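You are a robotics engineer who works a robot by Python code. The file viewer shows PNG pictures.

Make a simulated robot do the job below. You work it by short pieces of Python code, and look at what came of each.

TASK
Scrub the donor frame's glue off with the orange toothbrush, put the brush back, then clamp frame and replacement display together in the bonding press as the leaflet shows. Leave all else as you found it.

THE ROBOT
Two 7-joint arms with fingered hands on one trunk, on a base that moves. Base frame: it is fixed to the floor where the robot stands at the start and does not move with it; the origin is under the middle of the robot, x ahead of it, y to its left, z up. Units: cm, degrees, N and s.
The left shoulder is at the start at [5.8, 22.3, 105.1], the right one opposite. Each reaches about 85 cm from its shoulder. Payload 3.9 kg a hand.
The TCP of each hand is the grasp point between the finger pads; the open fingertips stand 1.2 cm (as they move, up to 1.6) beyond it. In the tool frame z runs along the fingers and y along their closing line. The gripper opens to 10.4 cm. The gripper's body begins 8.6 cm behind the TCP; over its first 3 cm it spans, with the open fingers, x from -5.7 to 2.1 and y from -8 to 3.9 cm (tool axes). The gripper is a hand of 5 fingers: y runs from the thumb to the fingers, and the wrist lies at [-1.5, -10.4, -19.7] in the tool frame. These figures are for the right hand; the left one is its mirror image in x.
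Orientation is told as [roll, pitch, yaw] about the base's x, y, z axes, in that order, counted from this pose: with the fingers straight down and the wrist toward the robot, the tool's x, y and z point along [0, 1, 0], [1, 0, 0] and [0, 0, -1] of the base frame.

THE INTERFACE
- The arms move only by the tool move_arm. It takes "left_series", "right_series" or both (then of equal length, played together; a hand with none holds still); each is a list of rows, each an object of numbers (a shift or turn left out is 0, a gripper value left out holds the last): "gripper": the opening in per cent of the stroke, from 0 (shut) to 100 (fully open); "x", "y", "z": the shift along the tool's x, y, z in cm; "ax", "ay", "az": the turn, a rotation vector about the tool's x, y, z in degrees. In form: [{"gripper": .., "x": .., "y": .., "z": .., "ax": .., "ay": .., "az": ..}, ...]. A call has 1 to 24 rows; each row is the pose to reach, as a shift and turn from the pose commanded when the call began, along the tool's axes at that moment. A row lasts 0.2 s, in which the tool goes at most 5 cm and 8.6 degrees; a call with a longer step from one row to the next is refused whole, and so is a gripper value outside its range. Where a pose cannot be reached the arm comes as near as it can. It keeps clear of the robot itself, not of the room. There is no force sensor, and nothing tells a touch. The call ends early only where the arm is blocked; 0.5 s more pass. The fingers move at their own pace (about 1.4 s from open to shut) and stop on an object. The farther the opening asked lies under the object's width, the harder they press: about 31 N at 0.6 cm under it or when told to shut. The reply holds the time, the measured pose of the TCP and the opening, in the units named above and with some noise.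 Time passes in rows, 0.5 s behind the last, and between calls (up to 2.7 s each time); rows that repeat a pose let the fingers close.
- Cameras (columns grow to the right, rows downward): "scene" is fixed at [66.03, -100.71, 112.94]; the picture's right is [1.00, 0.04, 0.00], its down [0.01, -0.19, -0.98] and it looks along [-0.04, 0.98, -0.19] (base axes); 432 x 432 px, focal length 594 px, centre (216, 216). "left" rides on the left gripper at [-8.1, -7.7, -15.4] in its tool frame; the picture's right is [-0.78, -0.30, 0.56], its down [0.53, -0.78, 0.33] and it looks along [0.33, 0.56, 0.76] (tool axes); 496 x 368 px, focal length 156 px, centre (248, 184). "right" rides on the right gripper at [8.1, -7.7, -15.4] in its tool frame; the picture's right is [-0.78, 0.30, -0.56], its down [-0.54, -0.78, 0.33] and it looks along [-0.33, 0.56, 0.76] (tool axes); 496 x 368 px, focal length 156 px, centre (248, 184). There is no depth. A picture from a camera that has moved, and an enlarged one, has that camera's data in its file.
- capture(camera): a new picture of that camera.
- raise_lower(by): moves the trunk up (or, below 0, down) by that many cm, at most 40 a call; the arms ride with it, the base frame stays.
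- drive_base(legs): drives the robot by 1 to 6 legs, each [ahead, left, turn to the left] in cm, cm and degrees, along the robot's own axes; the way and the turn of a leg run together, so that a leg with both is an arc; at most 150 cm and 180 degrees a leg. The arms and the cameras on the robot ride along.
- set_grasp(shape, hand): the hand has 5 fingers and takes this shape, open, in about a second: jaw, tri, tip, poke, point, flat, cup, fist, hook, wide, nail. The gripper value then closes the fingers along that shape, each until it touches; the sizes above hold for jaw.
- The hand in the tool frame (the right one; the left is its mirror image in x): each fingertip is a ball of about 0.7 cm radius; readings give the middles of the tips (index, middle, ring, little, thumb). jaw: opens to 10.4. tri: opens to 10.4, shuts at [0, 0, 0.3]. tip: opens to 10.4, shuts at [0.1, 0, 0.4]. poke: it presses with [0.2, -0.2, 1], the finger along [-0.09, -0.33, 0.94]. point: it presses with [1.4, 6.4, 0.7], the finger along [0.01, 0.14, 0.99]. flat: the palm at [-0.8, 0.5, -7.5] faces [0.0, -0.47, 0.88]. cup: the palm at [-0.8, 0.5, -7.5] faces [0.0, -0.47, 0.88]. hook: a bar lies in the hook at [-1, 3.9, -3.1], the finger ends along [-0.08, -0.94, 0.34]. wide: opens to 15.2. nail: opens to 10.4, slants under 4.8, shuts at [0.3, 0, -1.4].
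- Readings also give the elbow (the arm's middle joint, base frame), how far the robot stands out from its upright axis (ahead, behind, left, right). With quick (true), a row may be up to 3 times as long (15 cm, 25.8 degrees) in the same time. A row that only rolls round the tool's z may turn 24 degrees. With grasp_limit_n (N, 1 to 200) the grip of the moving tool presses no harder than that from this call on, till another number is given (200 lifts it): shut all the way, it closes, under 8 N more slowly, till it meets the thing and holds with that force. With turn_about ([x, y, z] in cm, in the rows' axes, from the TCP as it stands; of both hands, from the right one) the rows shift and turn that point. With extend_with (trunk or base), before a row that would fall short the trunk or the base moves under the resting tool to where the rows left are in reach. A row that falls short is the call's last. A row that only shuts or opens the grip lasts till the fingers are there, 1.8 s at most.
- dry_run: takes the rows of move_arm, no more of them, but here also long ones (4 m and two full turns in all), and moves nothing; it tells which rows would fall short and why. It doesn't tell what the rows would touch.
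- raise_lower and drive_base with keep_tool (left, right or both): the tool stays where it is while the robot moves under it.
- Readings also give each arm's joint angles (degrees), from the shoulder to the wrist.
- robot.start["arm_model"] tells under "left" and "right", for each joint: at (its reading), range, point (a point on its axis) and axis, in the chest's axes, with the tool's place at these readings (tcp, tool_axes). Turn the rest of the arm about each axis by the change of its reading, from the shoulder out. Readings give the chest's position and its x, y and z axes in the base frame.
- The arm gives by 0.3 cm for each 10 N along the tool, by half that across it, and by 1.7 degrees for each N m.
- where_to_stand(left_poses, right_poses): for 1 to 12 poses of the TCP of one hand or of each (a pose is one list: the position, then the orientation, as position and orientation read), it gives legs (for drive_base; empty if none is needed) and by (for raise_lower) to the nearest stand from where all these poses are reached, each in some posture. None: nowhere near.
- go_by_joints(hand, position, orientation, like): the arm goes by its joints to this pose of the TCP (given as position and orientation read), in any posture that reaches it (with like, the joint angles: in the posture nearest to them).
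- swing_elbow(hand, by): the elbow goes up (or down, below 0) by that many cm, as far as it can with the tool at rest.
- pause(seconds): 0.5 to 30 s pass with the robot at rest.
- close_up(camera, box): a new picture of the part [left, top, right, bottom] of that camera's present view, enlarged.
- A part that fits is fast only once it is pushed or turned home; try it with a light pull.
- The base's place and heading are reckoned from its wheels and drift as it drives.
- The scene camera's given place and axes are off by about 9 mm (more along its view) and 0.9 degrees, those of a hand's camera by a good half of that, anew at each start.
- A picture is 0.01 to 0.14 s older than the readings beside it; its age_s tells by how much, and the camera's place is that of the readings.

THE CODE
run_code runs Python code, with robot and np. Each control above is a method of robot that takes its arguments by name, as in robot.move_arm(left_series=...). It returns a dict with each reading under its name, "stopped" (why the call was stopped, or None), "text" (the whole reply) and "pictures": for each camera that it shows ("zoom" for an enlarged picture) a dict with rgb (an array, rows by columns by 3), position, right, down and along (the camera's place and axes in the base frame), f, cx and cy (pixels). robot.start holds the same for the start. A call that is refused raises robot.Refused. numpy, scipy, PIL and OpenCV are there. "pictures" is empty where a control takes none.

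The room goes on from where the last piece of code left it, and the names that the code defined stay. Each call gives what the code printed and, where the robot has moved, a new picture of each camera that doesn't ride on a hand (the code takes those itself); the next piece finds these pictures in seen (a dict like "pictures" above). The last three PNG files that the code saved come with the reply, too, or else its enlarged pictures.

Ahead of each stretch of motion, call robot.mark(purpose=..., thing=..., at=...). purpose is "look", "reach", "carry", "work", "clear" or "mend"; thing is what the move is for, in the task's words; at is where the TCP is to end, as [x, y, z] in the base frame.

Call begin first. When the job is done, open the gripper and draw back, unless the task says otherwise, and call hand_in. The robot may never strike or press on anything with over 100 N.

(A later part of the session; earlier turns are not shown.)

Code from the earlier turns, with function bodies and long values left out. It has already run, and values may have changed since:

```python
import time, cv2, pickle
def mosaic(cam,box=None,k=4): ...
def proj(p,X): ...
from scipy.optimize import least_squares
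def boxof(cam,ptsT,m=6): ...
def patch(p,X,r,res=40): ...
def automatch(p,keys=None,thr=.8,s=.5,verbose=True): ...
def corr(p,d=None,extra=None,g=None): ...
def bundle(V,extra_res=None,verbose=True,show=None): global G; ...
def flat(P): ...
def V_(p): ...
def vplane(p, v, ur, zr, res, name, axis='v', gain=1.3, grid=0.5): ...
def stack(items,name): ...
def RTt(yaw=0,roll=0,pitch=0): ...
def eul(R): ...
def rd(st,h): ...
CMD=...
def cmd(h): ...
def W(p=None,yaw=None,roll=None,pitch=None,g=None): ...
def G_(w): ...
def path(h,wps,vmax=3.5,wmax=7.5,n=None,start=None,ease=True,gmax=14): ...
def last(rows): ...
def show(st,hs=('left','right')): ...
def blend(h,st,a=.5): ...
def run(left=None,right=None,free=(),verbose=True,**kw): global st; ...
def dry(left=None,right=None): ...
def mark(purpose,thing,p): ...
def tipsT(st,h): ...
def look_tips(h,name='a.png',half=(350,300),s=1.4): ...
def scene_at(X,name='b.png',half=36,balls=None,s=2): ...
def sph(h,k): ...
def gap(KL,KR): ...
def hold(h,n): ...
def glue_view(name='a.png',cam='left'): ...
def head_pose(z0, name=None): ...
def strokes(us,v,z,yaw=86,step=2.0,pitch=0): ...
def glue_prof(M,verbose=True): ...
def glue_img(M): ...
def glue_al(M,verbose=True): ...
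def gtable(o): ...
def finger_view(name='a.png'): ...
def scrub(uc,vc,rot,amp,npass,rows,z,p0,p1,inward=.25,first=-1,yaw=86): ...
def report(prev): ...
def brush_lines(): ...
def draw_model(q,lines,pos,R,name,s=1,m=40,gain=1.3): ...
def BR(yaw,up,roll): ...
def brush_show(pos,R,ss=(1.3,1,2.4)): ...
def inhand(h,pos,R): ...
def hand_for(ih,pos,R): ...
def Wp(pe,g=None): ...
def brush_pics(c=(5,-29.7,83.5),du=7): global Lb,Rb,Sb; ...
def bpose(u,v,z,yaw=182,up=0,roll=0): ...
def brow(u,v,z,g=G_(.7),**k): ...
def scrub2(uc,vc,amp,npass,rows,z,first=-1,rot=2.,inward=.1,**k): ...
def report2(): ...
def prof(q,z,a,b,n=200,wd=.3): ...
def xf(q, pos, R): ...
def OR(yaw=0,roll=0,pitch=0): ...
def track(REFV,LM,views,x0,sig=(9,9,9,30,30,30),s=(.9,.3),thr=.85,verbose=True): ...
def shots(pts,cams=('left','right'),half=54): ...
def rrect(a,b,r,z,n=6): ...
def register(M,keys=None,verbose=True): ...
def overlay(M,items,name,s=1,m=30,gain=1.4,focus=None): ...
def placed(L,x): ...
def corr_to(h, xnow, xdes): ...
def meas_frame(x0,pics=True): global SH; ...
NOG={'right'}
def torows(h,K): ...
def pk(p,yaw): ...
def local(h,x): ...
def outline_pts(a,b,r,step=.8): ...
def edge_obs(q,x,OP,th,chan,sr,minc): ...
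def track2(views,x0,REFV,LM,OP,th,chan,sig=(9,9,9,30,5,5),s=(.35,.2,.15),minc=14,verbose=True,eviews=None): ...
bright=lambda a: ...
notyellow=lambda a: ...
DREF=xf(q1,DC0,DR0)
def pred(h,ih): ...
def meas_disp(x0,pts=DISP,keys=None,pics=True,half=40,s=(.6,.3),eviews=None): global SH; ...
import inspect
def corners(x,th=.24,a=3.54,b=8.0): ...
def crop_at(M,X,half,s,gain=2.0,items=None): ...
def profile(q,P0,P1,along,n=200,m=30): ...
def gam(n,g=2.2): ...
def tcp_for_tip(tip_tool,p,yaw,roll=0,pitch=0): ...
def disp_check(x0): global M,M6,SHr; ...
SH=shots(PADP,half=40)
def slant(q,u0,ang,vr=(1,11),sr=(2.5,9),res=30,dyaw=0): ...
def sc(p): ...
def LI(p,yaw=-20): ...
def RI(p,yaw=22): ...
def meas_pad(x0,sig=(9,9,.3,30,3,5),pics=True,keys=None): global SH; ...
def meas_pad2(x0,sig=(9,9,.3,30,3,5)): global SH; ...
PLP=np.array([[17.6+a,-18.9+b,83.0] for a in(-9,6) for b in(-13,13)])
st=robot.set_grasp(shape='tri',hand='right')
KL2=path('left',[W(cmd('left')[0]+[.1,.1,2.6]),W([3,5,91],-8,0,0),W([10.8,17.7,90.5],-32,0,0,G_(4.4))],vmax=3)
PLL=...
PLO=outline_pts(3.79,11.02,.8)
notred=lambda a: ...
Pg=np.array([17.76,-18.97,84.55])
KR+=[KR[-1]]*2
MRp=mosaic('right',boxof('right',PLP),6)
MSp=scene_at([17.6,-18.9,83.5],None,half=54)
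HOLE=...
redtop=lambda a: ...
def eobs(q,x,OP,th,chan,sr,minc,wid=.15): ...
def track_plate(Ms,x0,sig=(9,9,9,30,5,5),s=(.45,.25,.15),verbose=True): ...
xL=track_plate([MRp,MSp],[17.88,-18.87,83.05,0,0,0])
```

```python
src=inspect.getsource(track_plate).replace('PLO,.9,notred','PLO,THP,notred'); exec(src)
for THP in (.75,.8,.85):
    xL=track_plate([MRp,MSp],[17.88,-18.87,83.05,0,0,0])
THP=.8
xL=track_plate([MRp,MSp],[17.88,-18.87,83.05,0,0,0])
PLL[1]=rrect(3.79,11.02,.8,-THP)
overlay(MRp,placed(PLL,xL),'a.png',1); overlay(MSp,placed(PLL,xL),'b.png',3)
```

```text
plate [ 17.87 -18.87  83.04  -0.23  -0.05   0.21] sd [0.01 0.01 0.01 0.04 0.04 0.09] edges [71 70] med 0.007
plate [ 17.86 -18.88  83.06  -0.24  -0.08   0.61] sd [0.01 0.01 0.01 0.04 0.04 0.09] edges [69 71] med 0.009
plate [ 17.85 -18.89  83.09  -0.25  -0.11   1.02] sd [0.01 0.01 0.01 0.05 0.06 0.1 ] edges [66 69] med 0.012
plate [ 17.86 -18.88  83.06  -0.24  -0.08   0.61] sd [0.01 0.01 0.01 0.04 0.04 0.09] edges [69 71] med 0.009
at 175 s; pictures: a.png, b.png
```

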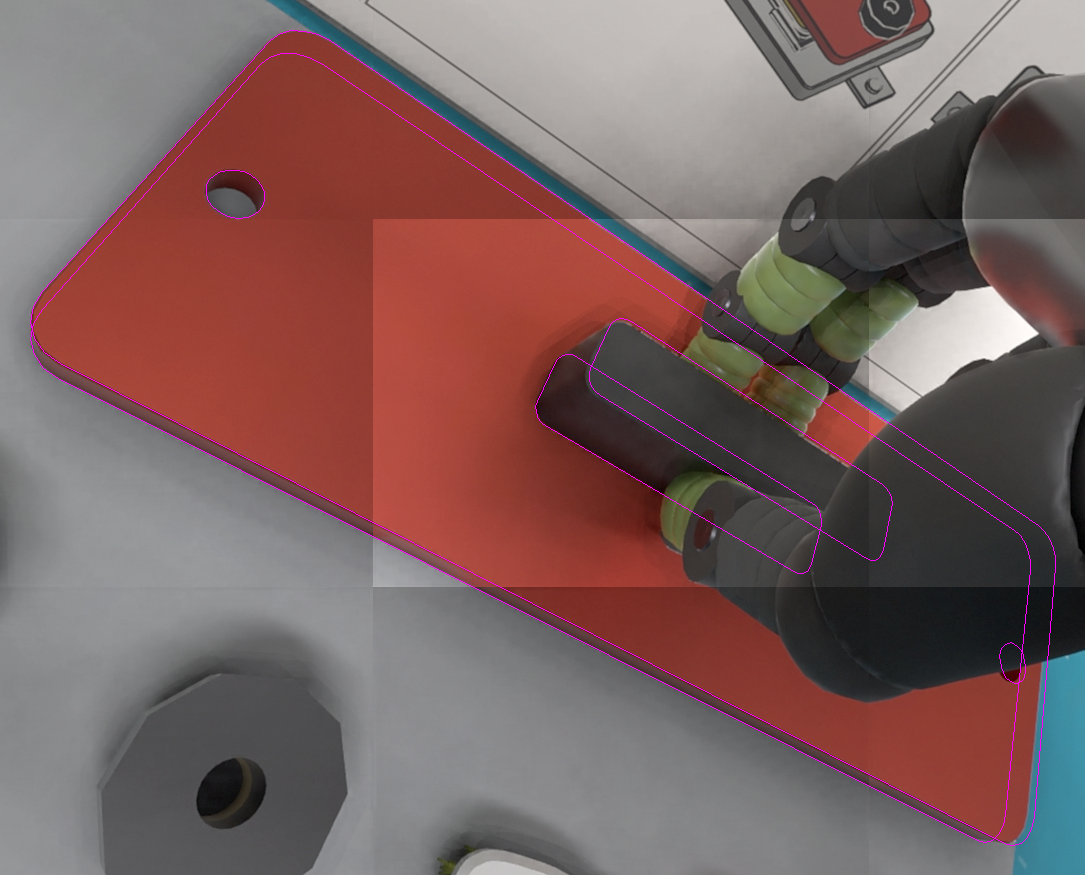

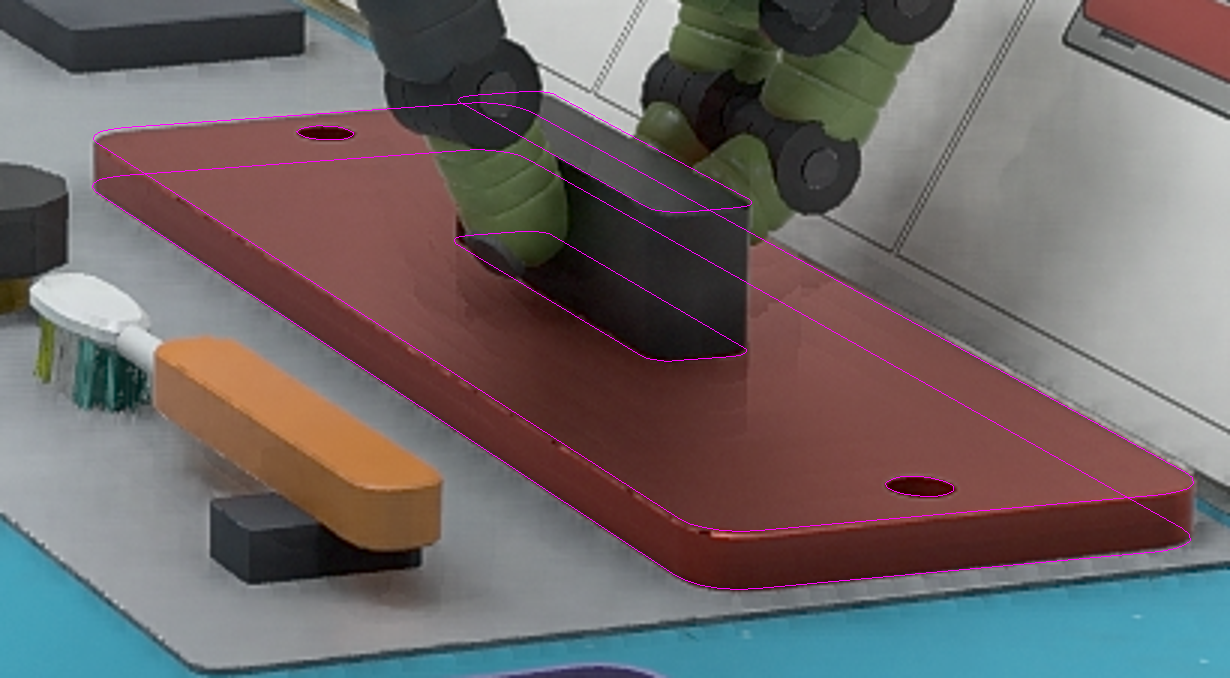

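```python
THP=.77
xL=np.array([17.87,-18.87,83.04,-.23,0,0.1])
ihL=inhand('right',xL[:3],OR(*xL[3:]))
XS=[(17.6,-18.7,84.8,-.2,0,0),(15,-16,87.4,0,0,0),(7,-7,89.2,0,0,0),(1.5,-1.3,89.2,0,0,0),(0,0,88.4,0,0,0)]
wps=[Wp(hand_for(ihL,x[:3],OR(*x[3:]))) for x in XS]
KR=path('right',wps,vmax=2.3,wmax=3)
print(len(KR),gap(hold('left',1),KR)); dry(None,KR)
mark('carry','red plate',wps[-1]['p'])
run(right=KR)
xp=pred('right',ihL); print(xp.round(2))
STATIC=['nut1','nut2','bolt1','bolt2']
def meas_plate(x0,cams=('left','right'),keys=None):
    global SH
    pts=np.array([[a,b,z] for a in(-5,12) for b in(-15,14) for z in (82.7,x0[2])])
    SH=shots(pts,cams=cams,half=54); SH['scene']=scene_at(np.array([0,0,86.]),name=None,half=36)
    for c in cams: register(SH[c],keys,verbose=True)
    x=track_plate([SH[c] for c in SH],x0)
    R=OR(*x[3:]); print('holes (bottom)',[(x[:3]+R@np.array([0,s*9.83,-.8])).round(2) for s in(1,-1)])
    return x
xL=meas_plate(xp)
STUD=[(np.array([[.4*np.cos(t),s*9.83+.4*np.sin(t),z] for t in np.linspace(0,2*np.pi,24)]),(0,255,255)) for s in(-1,1) for z in (86.9,83.55)]
overlay(SH['left'],placed(PLL,xL)+STUD,'a.png',.9); overlay(SH['right'],placed(PLL,xL)+STUD,'b.png',.9); overlay(SH['scene'],placed(PLL,xL)+STUD,'c.png',2.6)
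```

```text
14 [22.1 20.8 19.  17.  15.  13.  11.1  9.3  7.7  6.3  5.1  4.4  4.3  4.4]
every row is in reach
right fingertips at the last pose, as now bent (base frame): [[59.2, 16.1, 89.4], [59.8, 14.5, 89.4], [58.3, 12.3, 96.2], [58.7, 11.1, 96.7], [57.1, 14.6, 89.5]]
rows 14 t 179.1
right T [-0.17  0.06 89.63] ypr [-0.2 -0.  -0.2] | err [-0.13  0.09 -0.19] [-0.2 -0.   0.2] w 1.42 q [109, 4, -92, 96, 62, -90, 94]
[-0.14  0.09 88.21 -0.23  0.    0.2 ]
nut1 [ 0.05 -0.03] 1.00; nut2 [ 0.06 -0.01] 0.99
  E [-0.02  0.01 -0.   -0.01  0.03 -0.05] res 0.5
nut1 [ 0.09 -0.12] 0.93
plate [-0.11  0.09 88.16 -2.82  1.07  3.27] sd [0.   0.01 0.01 0.03 0.06 0.13] edges [48 72 35] med 0.011
holes (bottom) [array([ 0.34,  9.92, 87.52]), array([-0.65, -9.72, 87.21])]
at 179 s; pictures: scene, a.png, b.png, c.png
```

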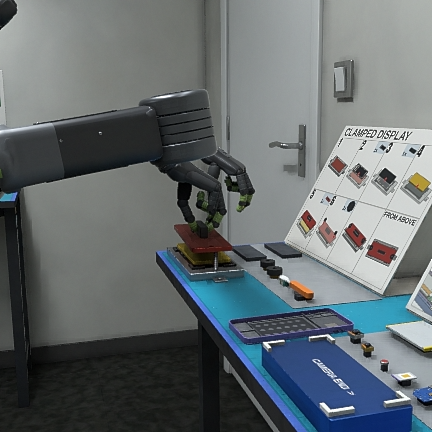

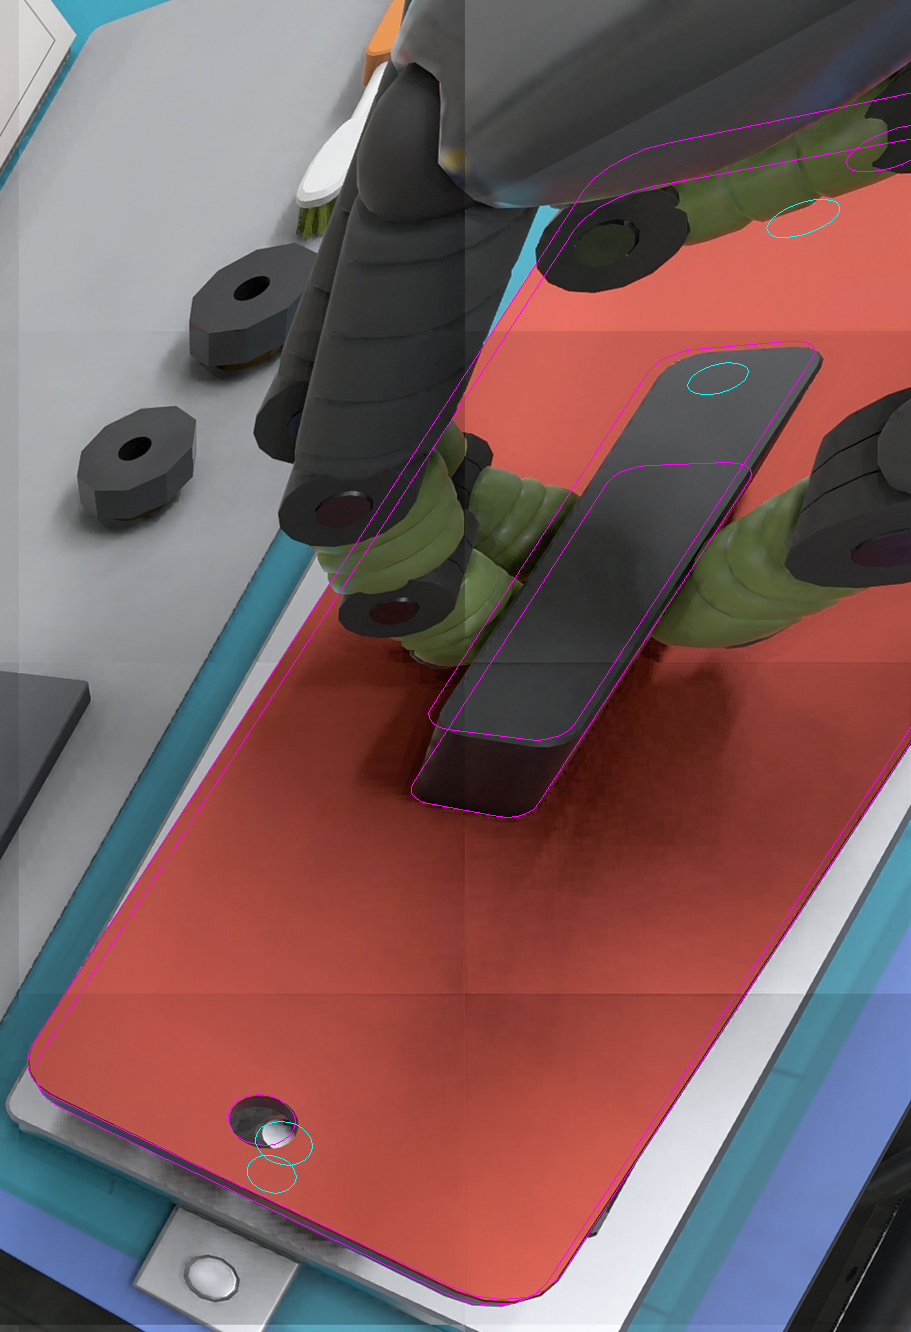

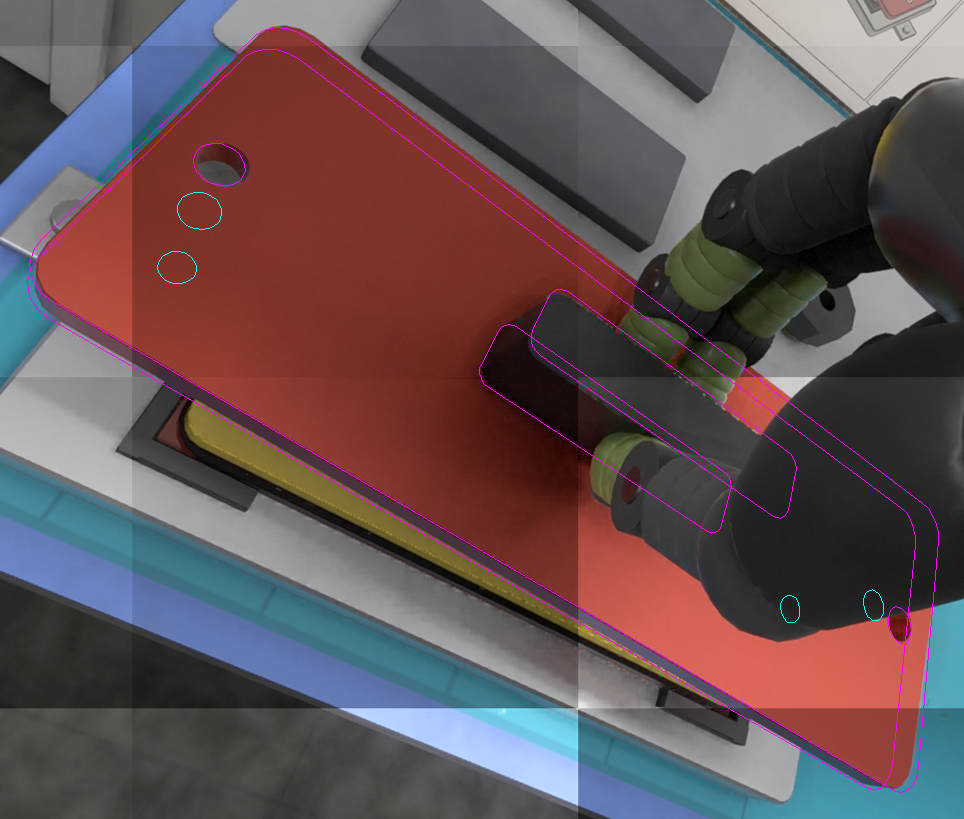

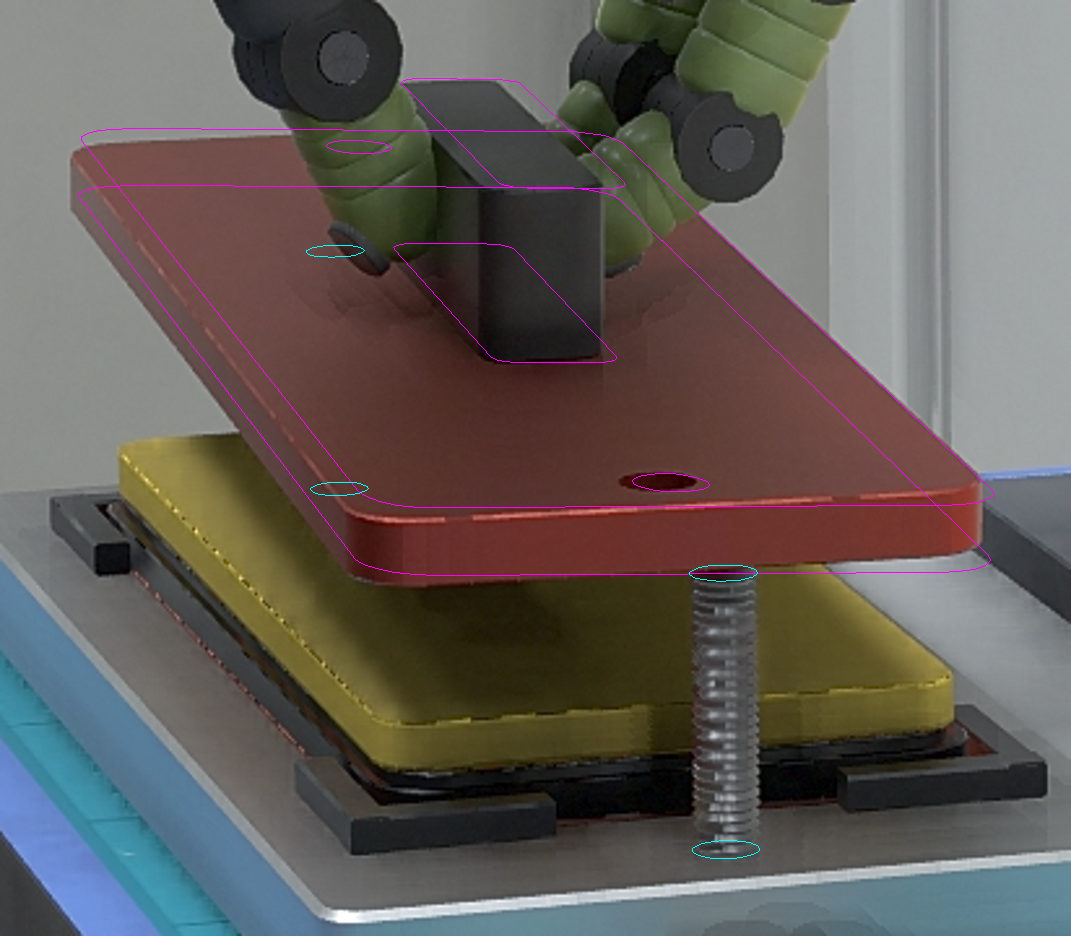

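```python
Ms=[SH[c] for c in SH]
for x0 in ([-.25,.1,88.1,-2.9,.8,1.],[-.2,.1,88.1,-2.9,1,2]):
    x=track_plate(Ms,x0,s=(.4,.25,.2,.12))
xL=x
def holes(x):
    R=OR(*x[3:]); return [(x[:3]+R@np.array([0,s*9.83,-.8])).round(2) for s in(1,-1)]
print(holes(xL), local('right',xL))
def plate_pics():
    crop_at(SH['left'],[0,9,87.5],(260,200),2,gain=1.5,items=placed(PLL,xL)+STUD).save('a.png')
    overlay(SH['right'],placed(PLL,xL)+STUD,'b.png',.9); overlay(SH['scene'],placed(PLL,xL)+STUD,'c.png',2.6)
plate_pics()
```

```text
plate [-0.11  0.09 88.16 -2.82  1.08  3.28] sd [0.   0.01 0.01 0.03 0.06 0.13] edges [47 72 34] med 0.011
plate [-0.11  0.09 88.16 -2.81  1.09  3.26] sd [0.   0.01 0.01 0.03 0.06 0.13] edges [47 72 34] med 0.011
[array([ 0.34,  9.92, 87.52]), array([-0.65, -9.72, 87.21])] [[ 1.22  0.98  1.33]
 [ 1.22 -0.72  1.25]
 [-1.22  0.13  1.15]]
at 179 s; pictures: a.png, b.png, c.png
```

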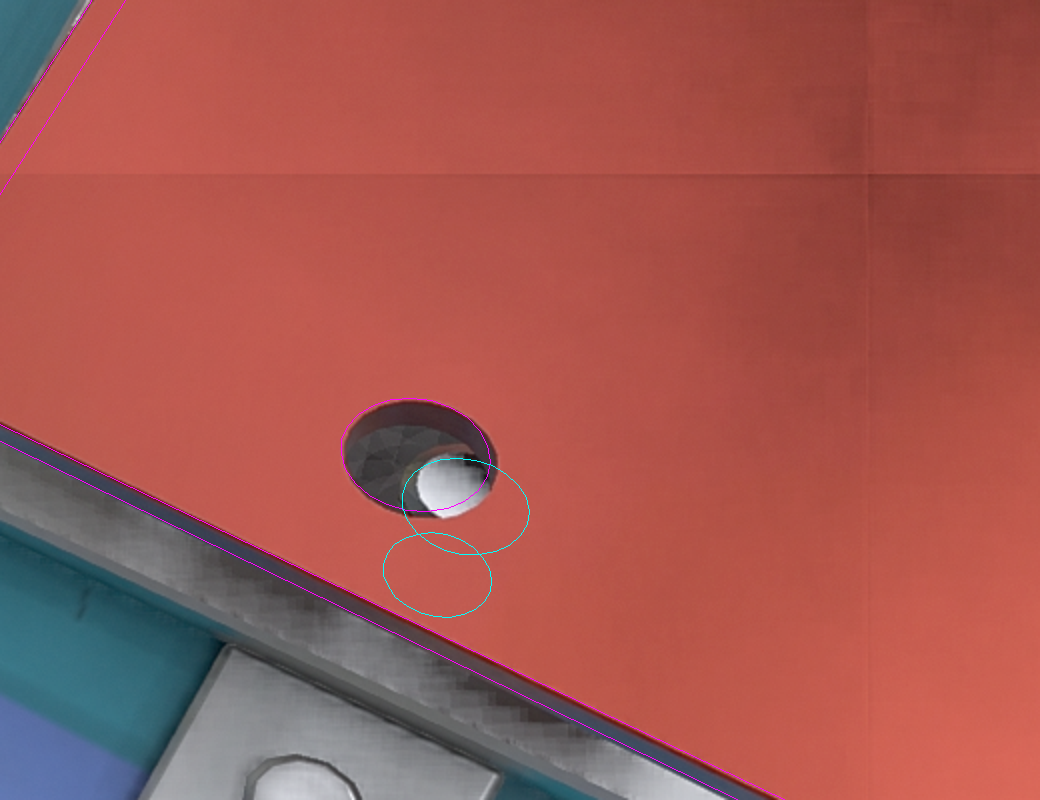

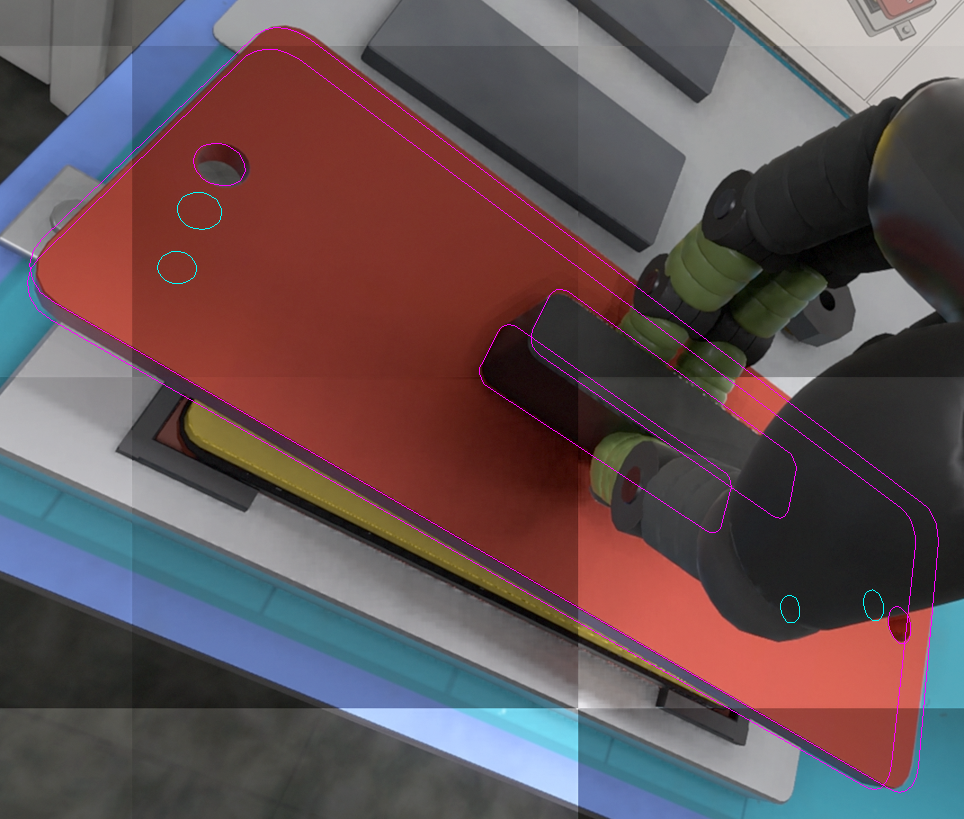

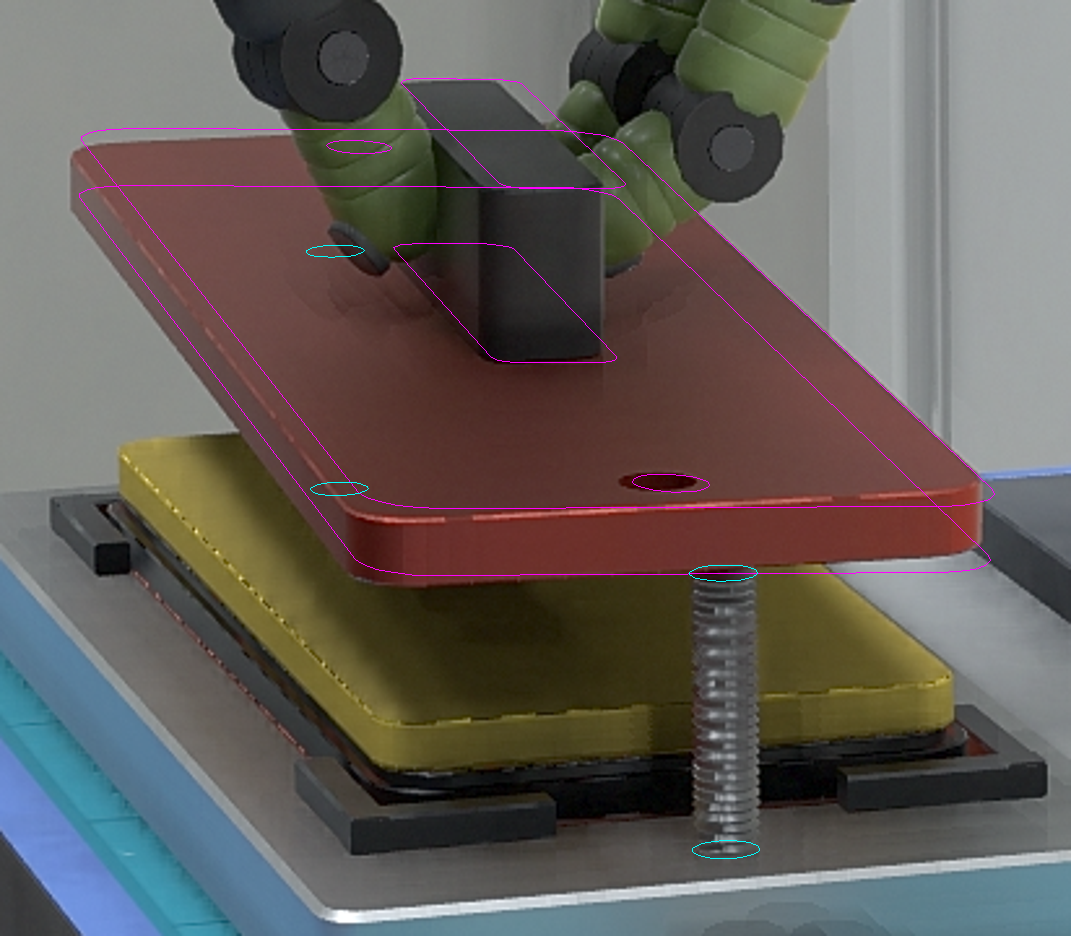

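```python
xL=track_plate([SH['left'],SH['scene']],[-.22,.1,88.1,-2.9,.8,.5],s=(.3,.2,.12))
print(holes(xL), local('right',xL))
plate_pics()
```

```text
plate [-0.15  0.09 88.03 -2.92  1.12  0.36] sd [0.01 0.01 0.01 0.06 0.13 0.21] edges [50 43] med 0.015
[array([ 0.34,  9.92, 87.42]), array([-0.66, -9.71, 87.04])] [[ 1.33  0.99  1.39]
 [ 1.32 -0.71  1.32]
 [-1.12  0.13  1.34]]
at 179 s; pictures: a.png, b.png, c.png
```

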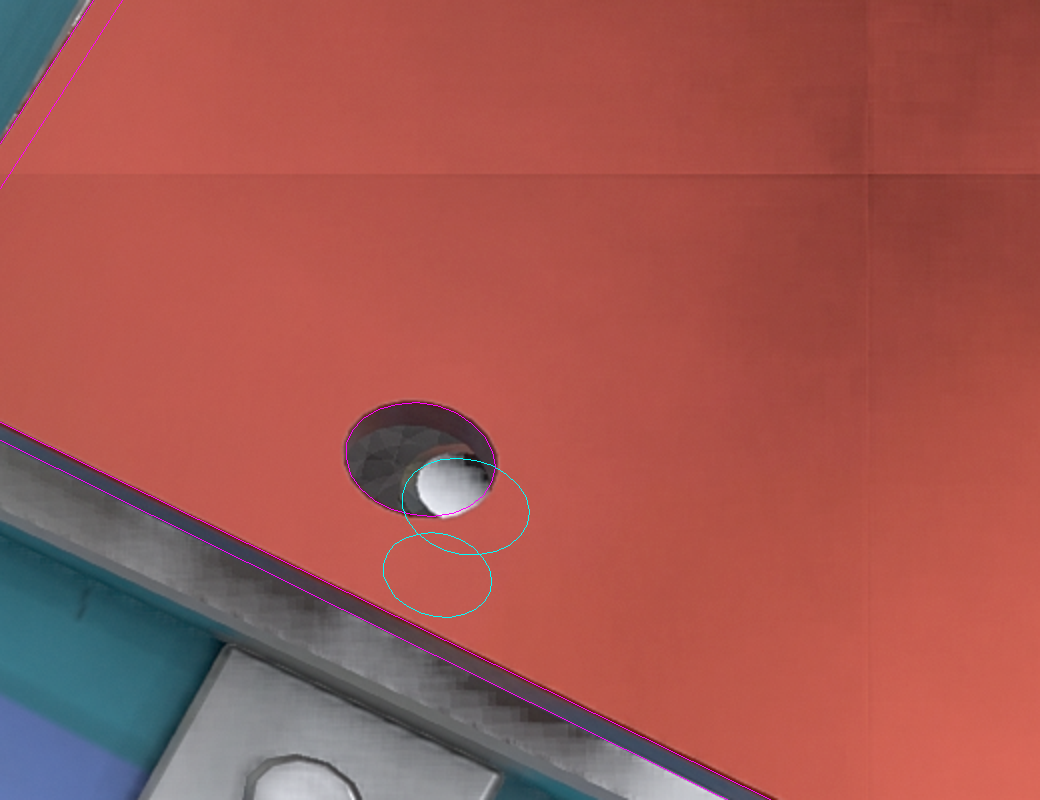

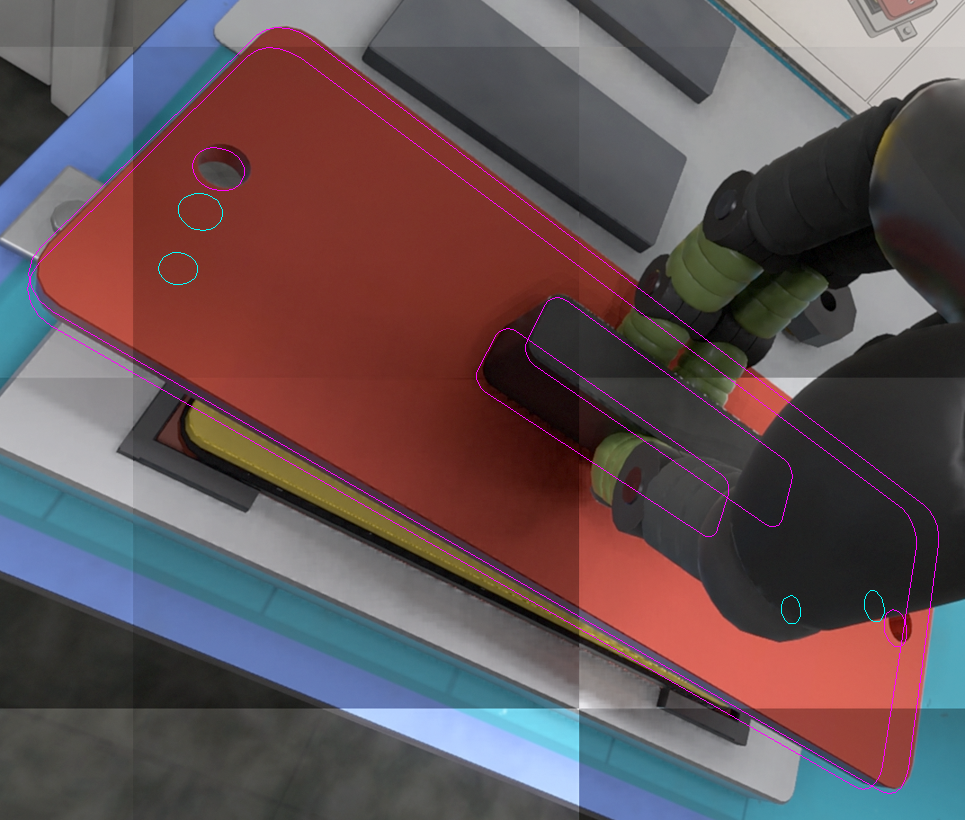

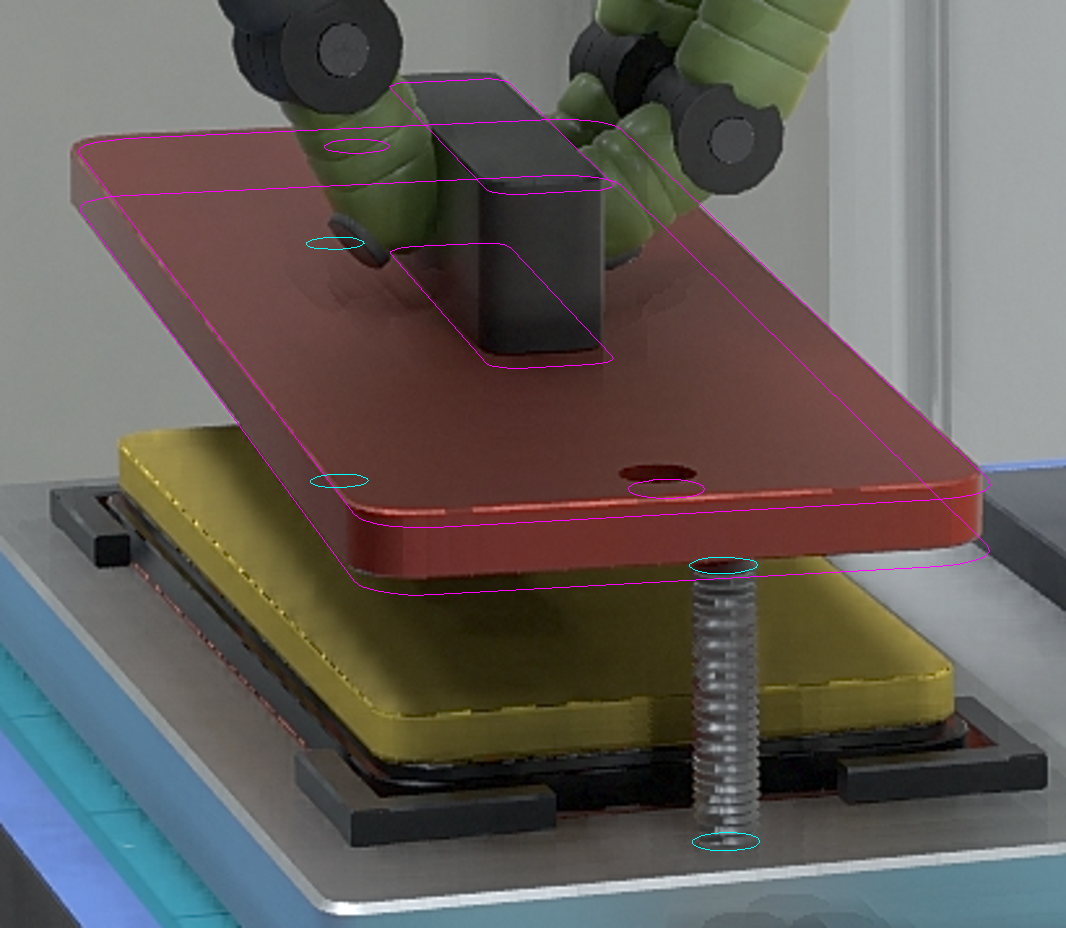

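```python
xL=track_plate([SH['left'],SH['scene']],[-.23,.1,88.14,-3.3,.4,.3],s=(.2,.15,.1))
print(holes(xL), local('right',xL))
plate_pics()
```

```text
plate [-0.19  0.07 88.08 -3.23  0.41  0.8 ] sd [0.01 0.01 0.01 0.07 0.09 0.17] edges [49 51] med 0.021
[array([ 0.36,  9.89, 87.34]), array([-0.75, -9.74, 87.21])] [[ 1.35  1.    1.37]
 [ 1.35 -0.7   1.27]
 [-1.1   0.13  1.29]]
at 179 s; pictures: a.png, b.png, c.png
```

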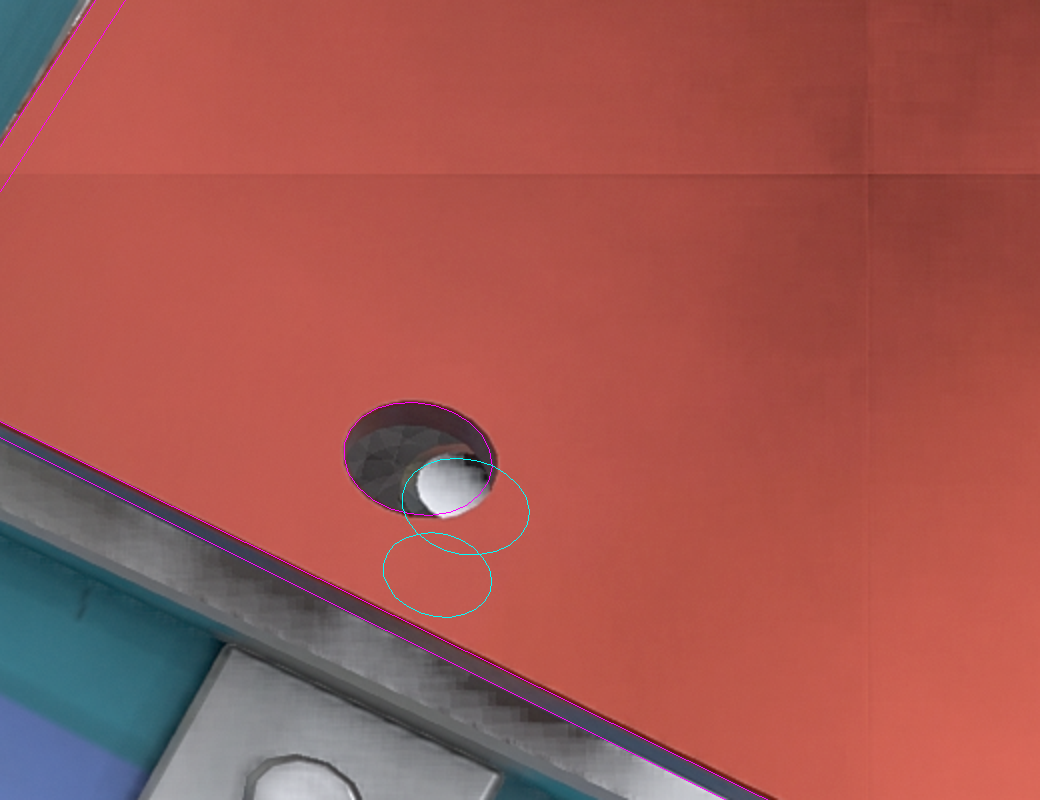

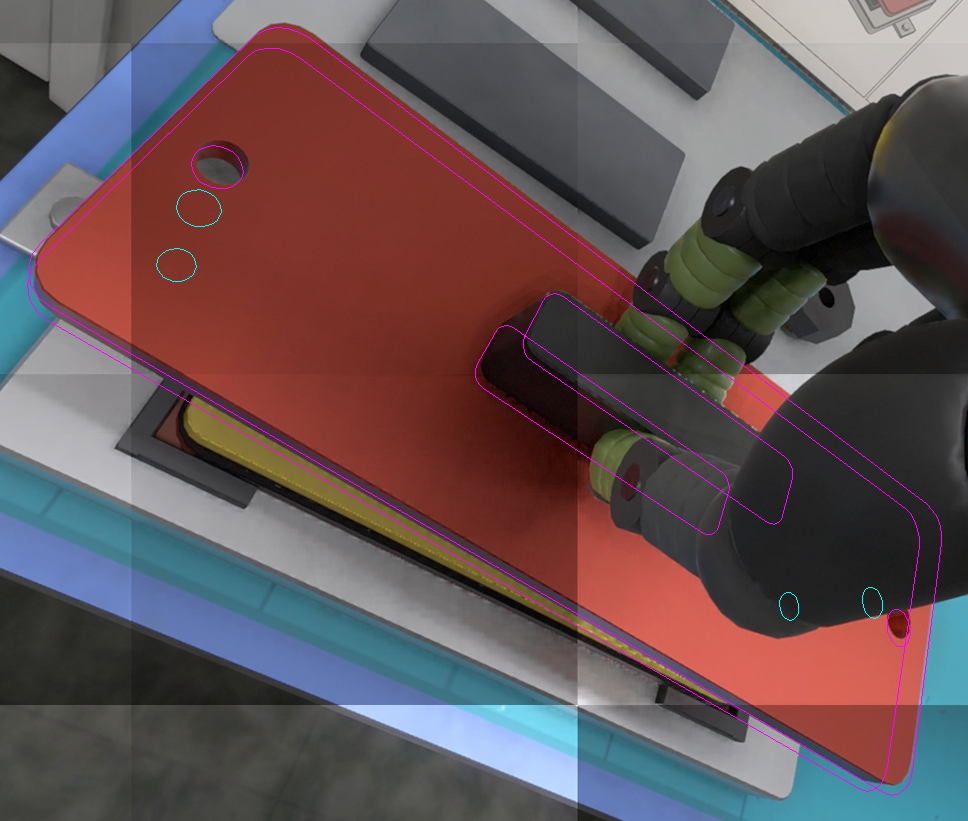

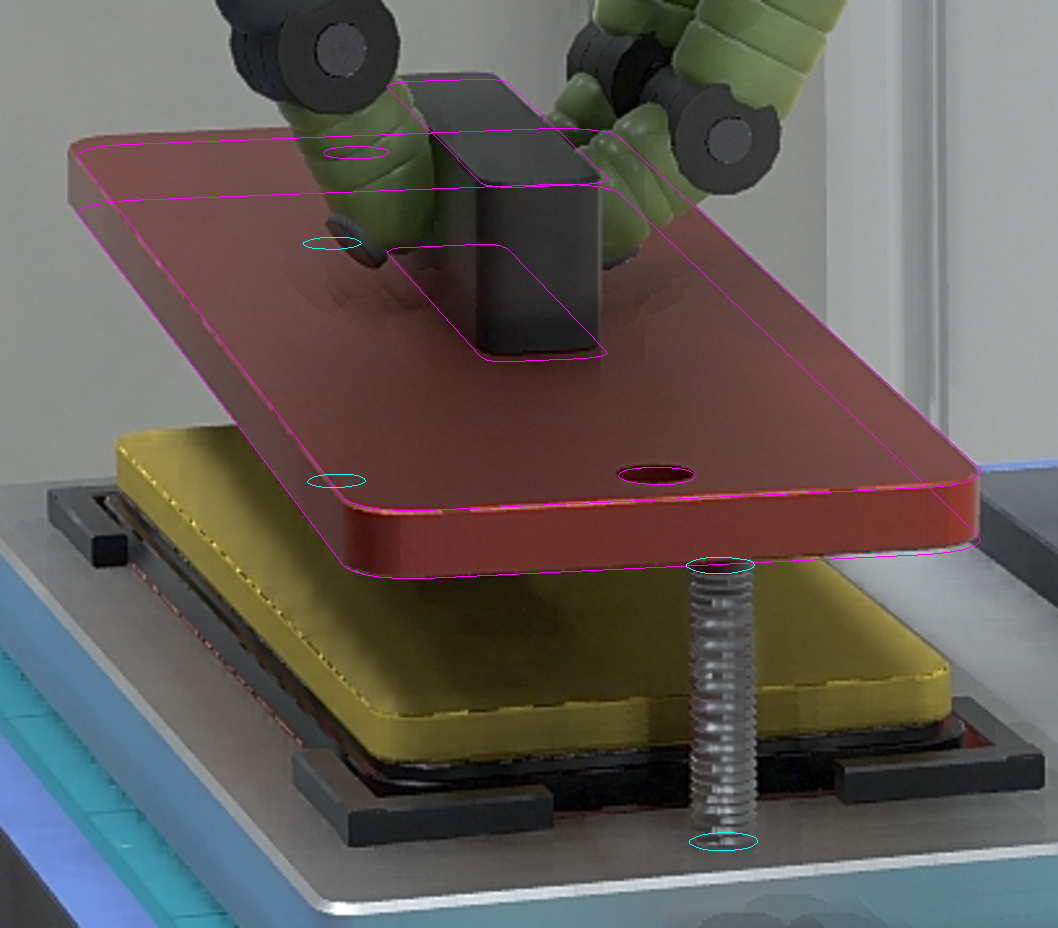

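```python
xL=np.array([-.21,.12,88.12,-3.3,.5,.5])
w=Wp(corr_to('right',xL,np.array([0,0,88.0,0,0,0])))
print(w)
KR=path('right',[w],vmax=.3,wmax=1.3)
run(right=KR)
def meas_plate(x0,keys=None,s=(.3,.2,.12),pics=True):
    global SH
    pts=np.array([[a,b,z] for a in(-5,12) for b in(-15,14) for z in (82.7,x0[2])])
    SH=shots(pts,cams=('left',),half=54); SH['scene']=scene_at(np.array([0,0,86.]),name=None,half=36)
    register(SH['left'],keys,verbose=False)
    x=track_plate([SH['left'],SH['scene']],x0,s=s); print('holes',holes(x))
    if pics:
        crop_at(SH['left'],[0,9.83,87.3],(110,90),4,gain=1.5,items=placed(PLL,x)+STUD).save('a.png')
        overlay(SH['scene'],placed(PLL,x)+STUD,'c.png',2.6)
        M6=scene_at([0,-9.83,87],None,half=12); crop_at(M6,[0,-9.83,87],(200,160),2,gain=1.6,items=placed(PLL[4:],x)+STUD).save('b.png')
    return x
xL=meas_plate(np.array([0,0,88.0,0,0,0]))
```

```text
{'p': array([ 0.17023019, -0.13446689, 89.70274651]), 'yaw': np.float64(3.333040470627896), 'roll': np.float64(-0.4467680647406652), 'pitch': np.float64(-0.9272858274429127), 'g': None}
rows 5 t 180.4
right T [-0.07 -0.08 89.53] ypr [ 3.1 -0.4 -1. ] | err [-0.25  0.05 -0.17] [-0.2  0.  -0.1] w 1.42 q [109, 5, -92, 97, 61, -88, 91]
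plate [ 0.05  0.03 88.09  0.09  0.27 -0.05] sd [0.01 0.01 0.01 0.05 0.07 0.13] edges [45 54] med 0.006
holes [array([ 0.04,  9.87, 87.33]), array([ 0.07, -9.79, 87.24])]
at 180 s; pictures: scene, a.png, c.png, b.png
```

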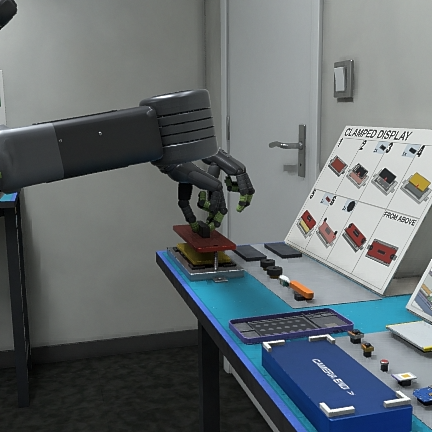

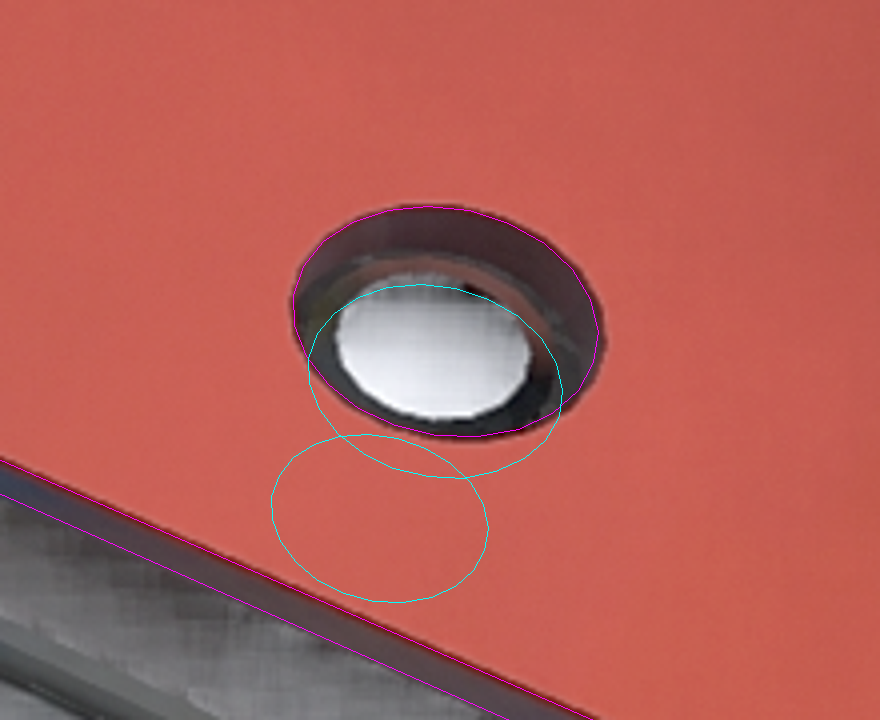

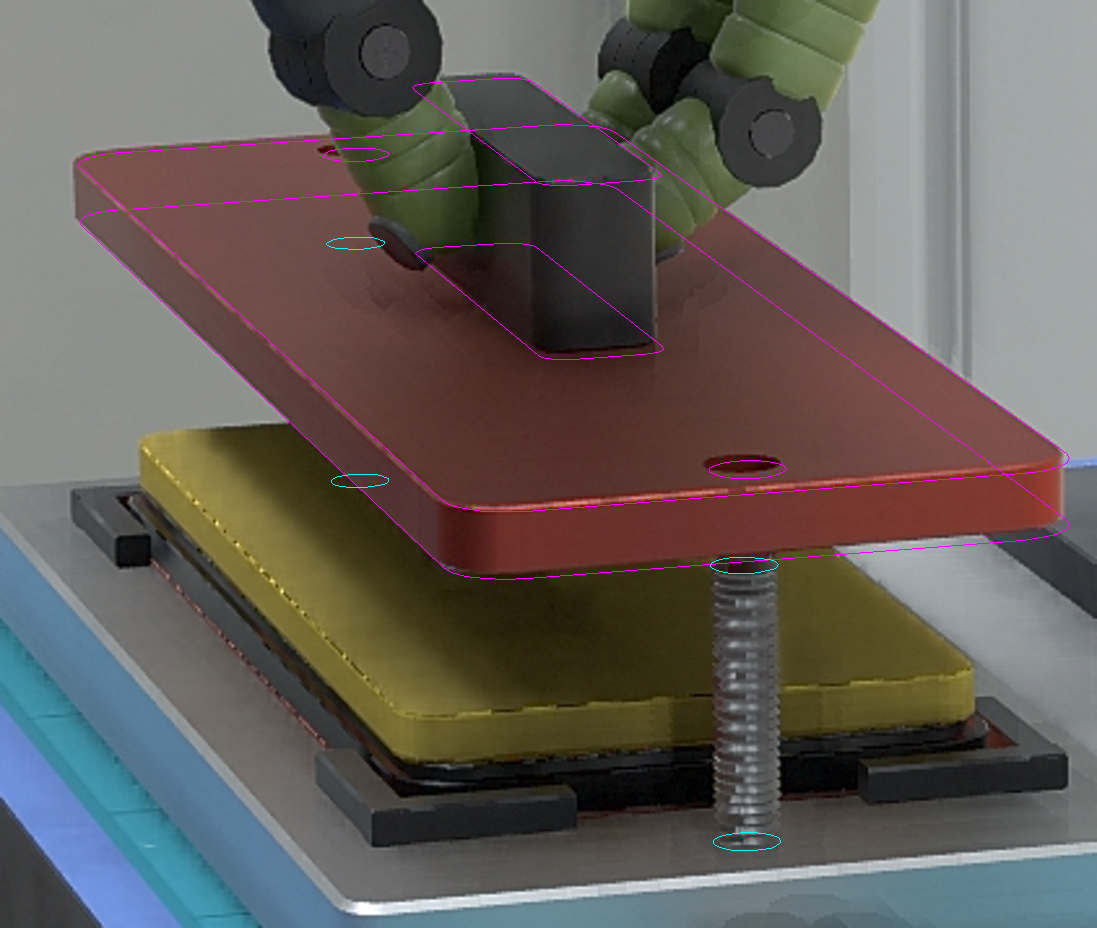

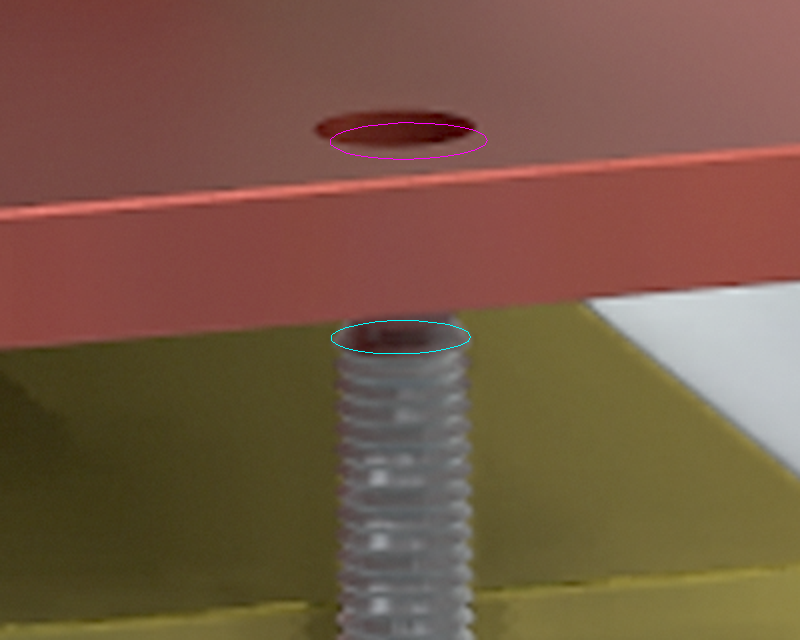

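```python
p,e,g=cmd('right')
KR=path('right',[W(p+[.01,-.11,-.15]),W(p+[.01,-.12,-.8])],vmax=.25)
mark('carry','red plate',p+[0,-.1,-2.5])
run(right=KR)
xL=meas_plate(np.array([0,0,87.35,0,0,0]))
```

```text
rows 5 t 181.8
right T [-0.01 -0.09 88.92] ypr [ 3.1 -0.5 -0.9] | err [-0.2   0.17  0.02] [-0.2 -0.   0. ] w 1.42 q [108, 5, -93, 97, 60, -87, 92]
plate [ 0.13 -0.16 87.32  0.87 -2.39 -0.31] sd [0.01 0.01 0.01 0.06 0.08 0.14] edges [46 48] med 0.014
holes [array([-0.01,  9.63, 86.11]), array([  0.28, -10.02,  86.93])]
at 182 s; pictures: scene, a.png, c.png, b.png
```

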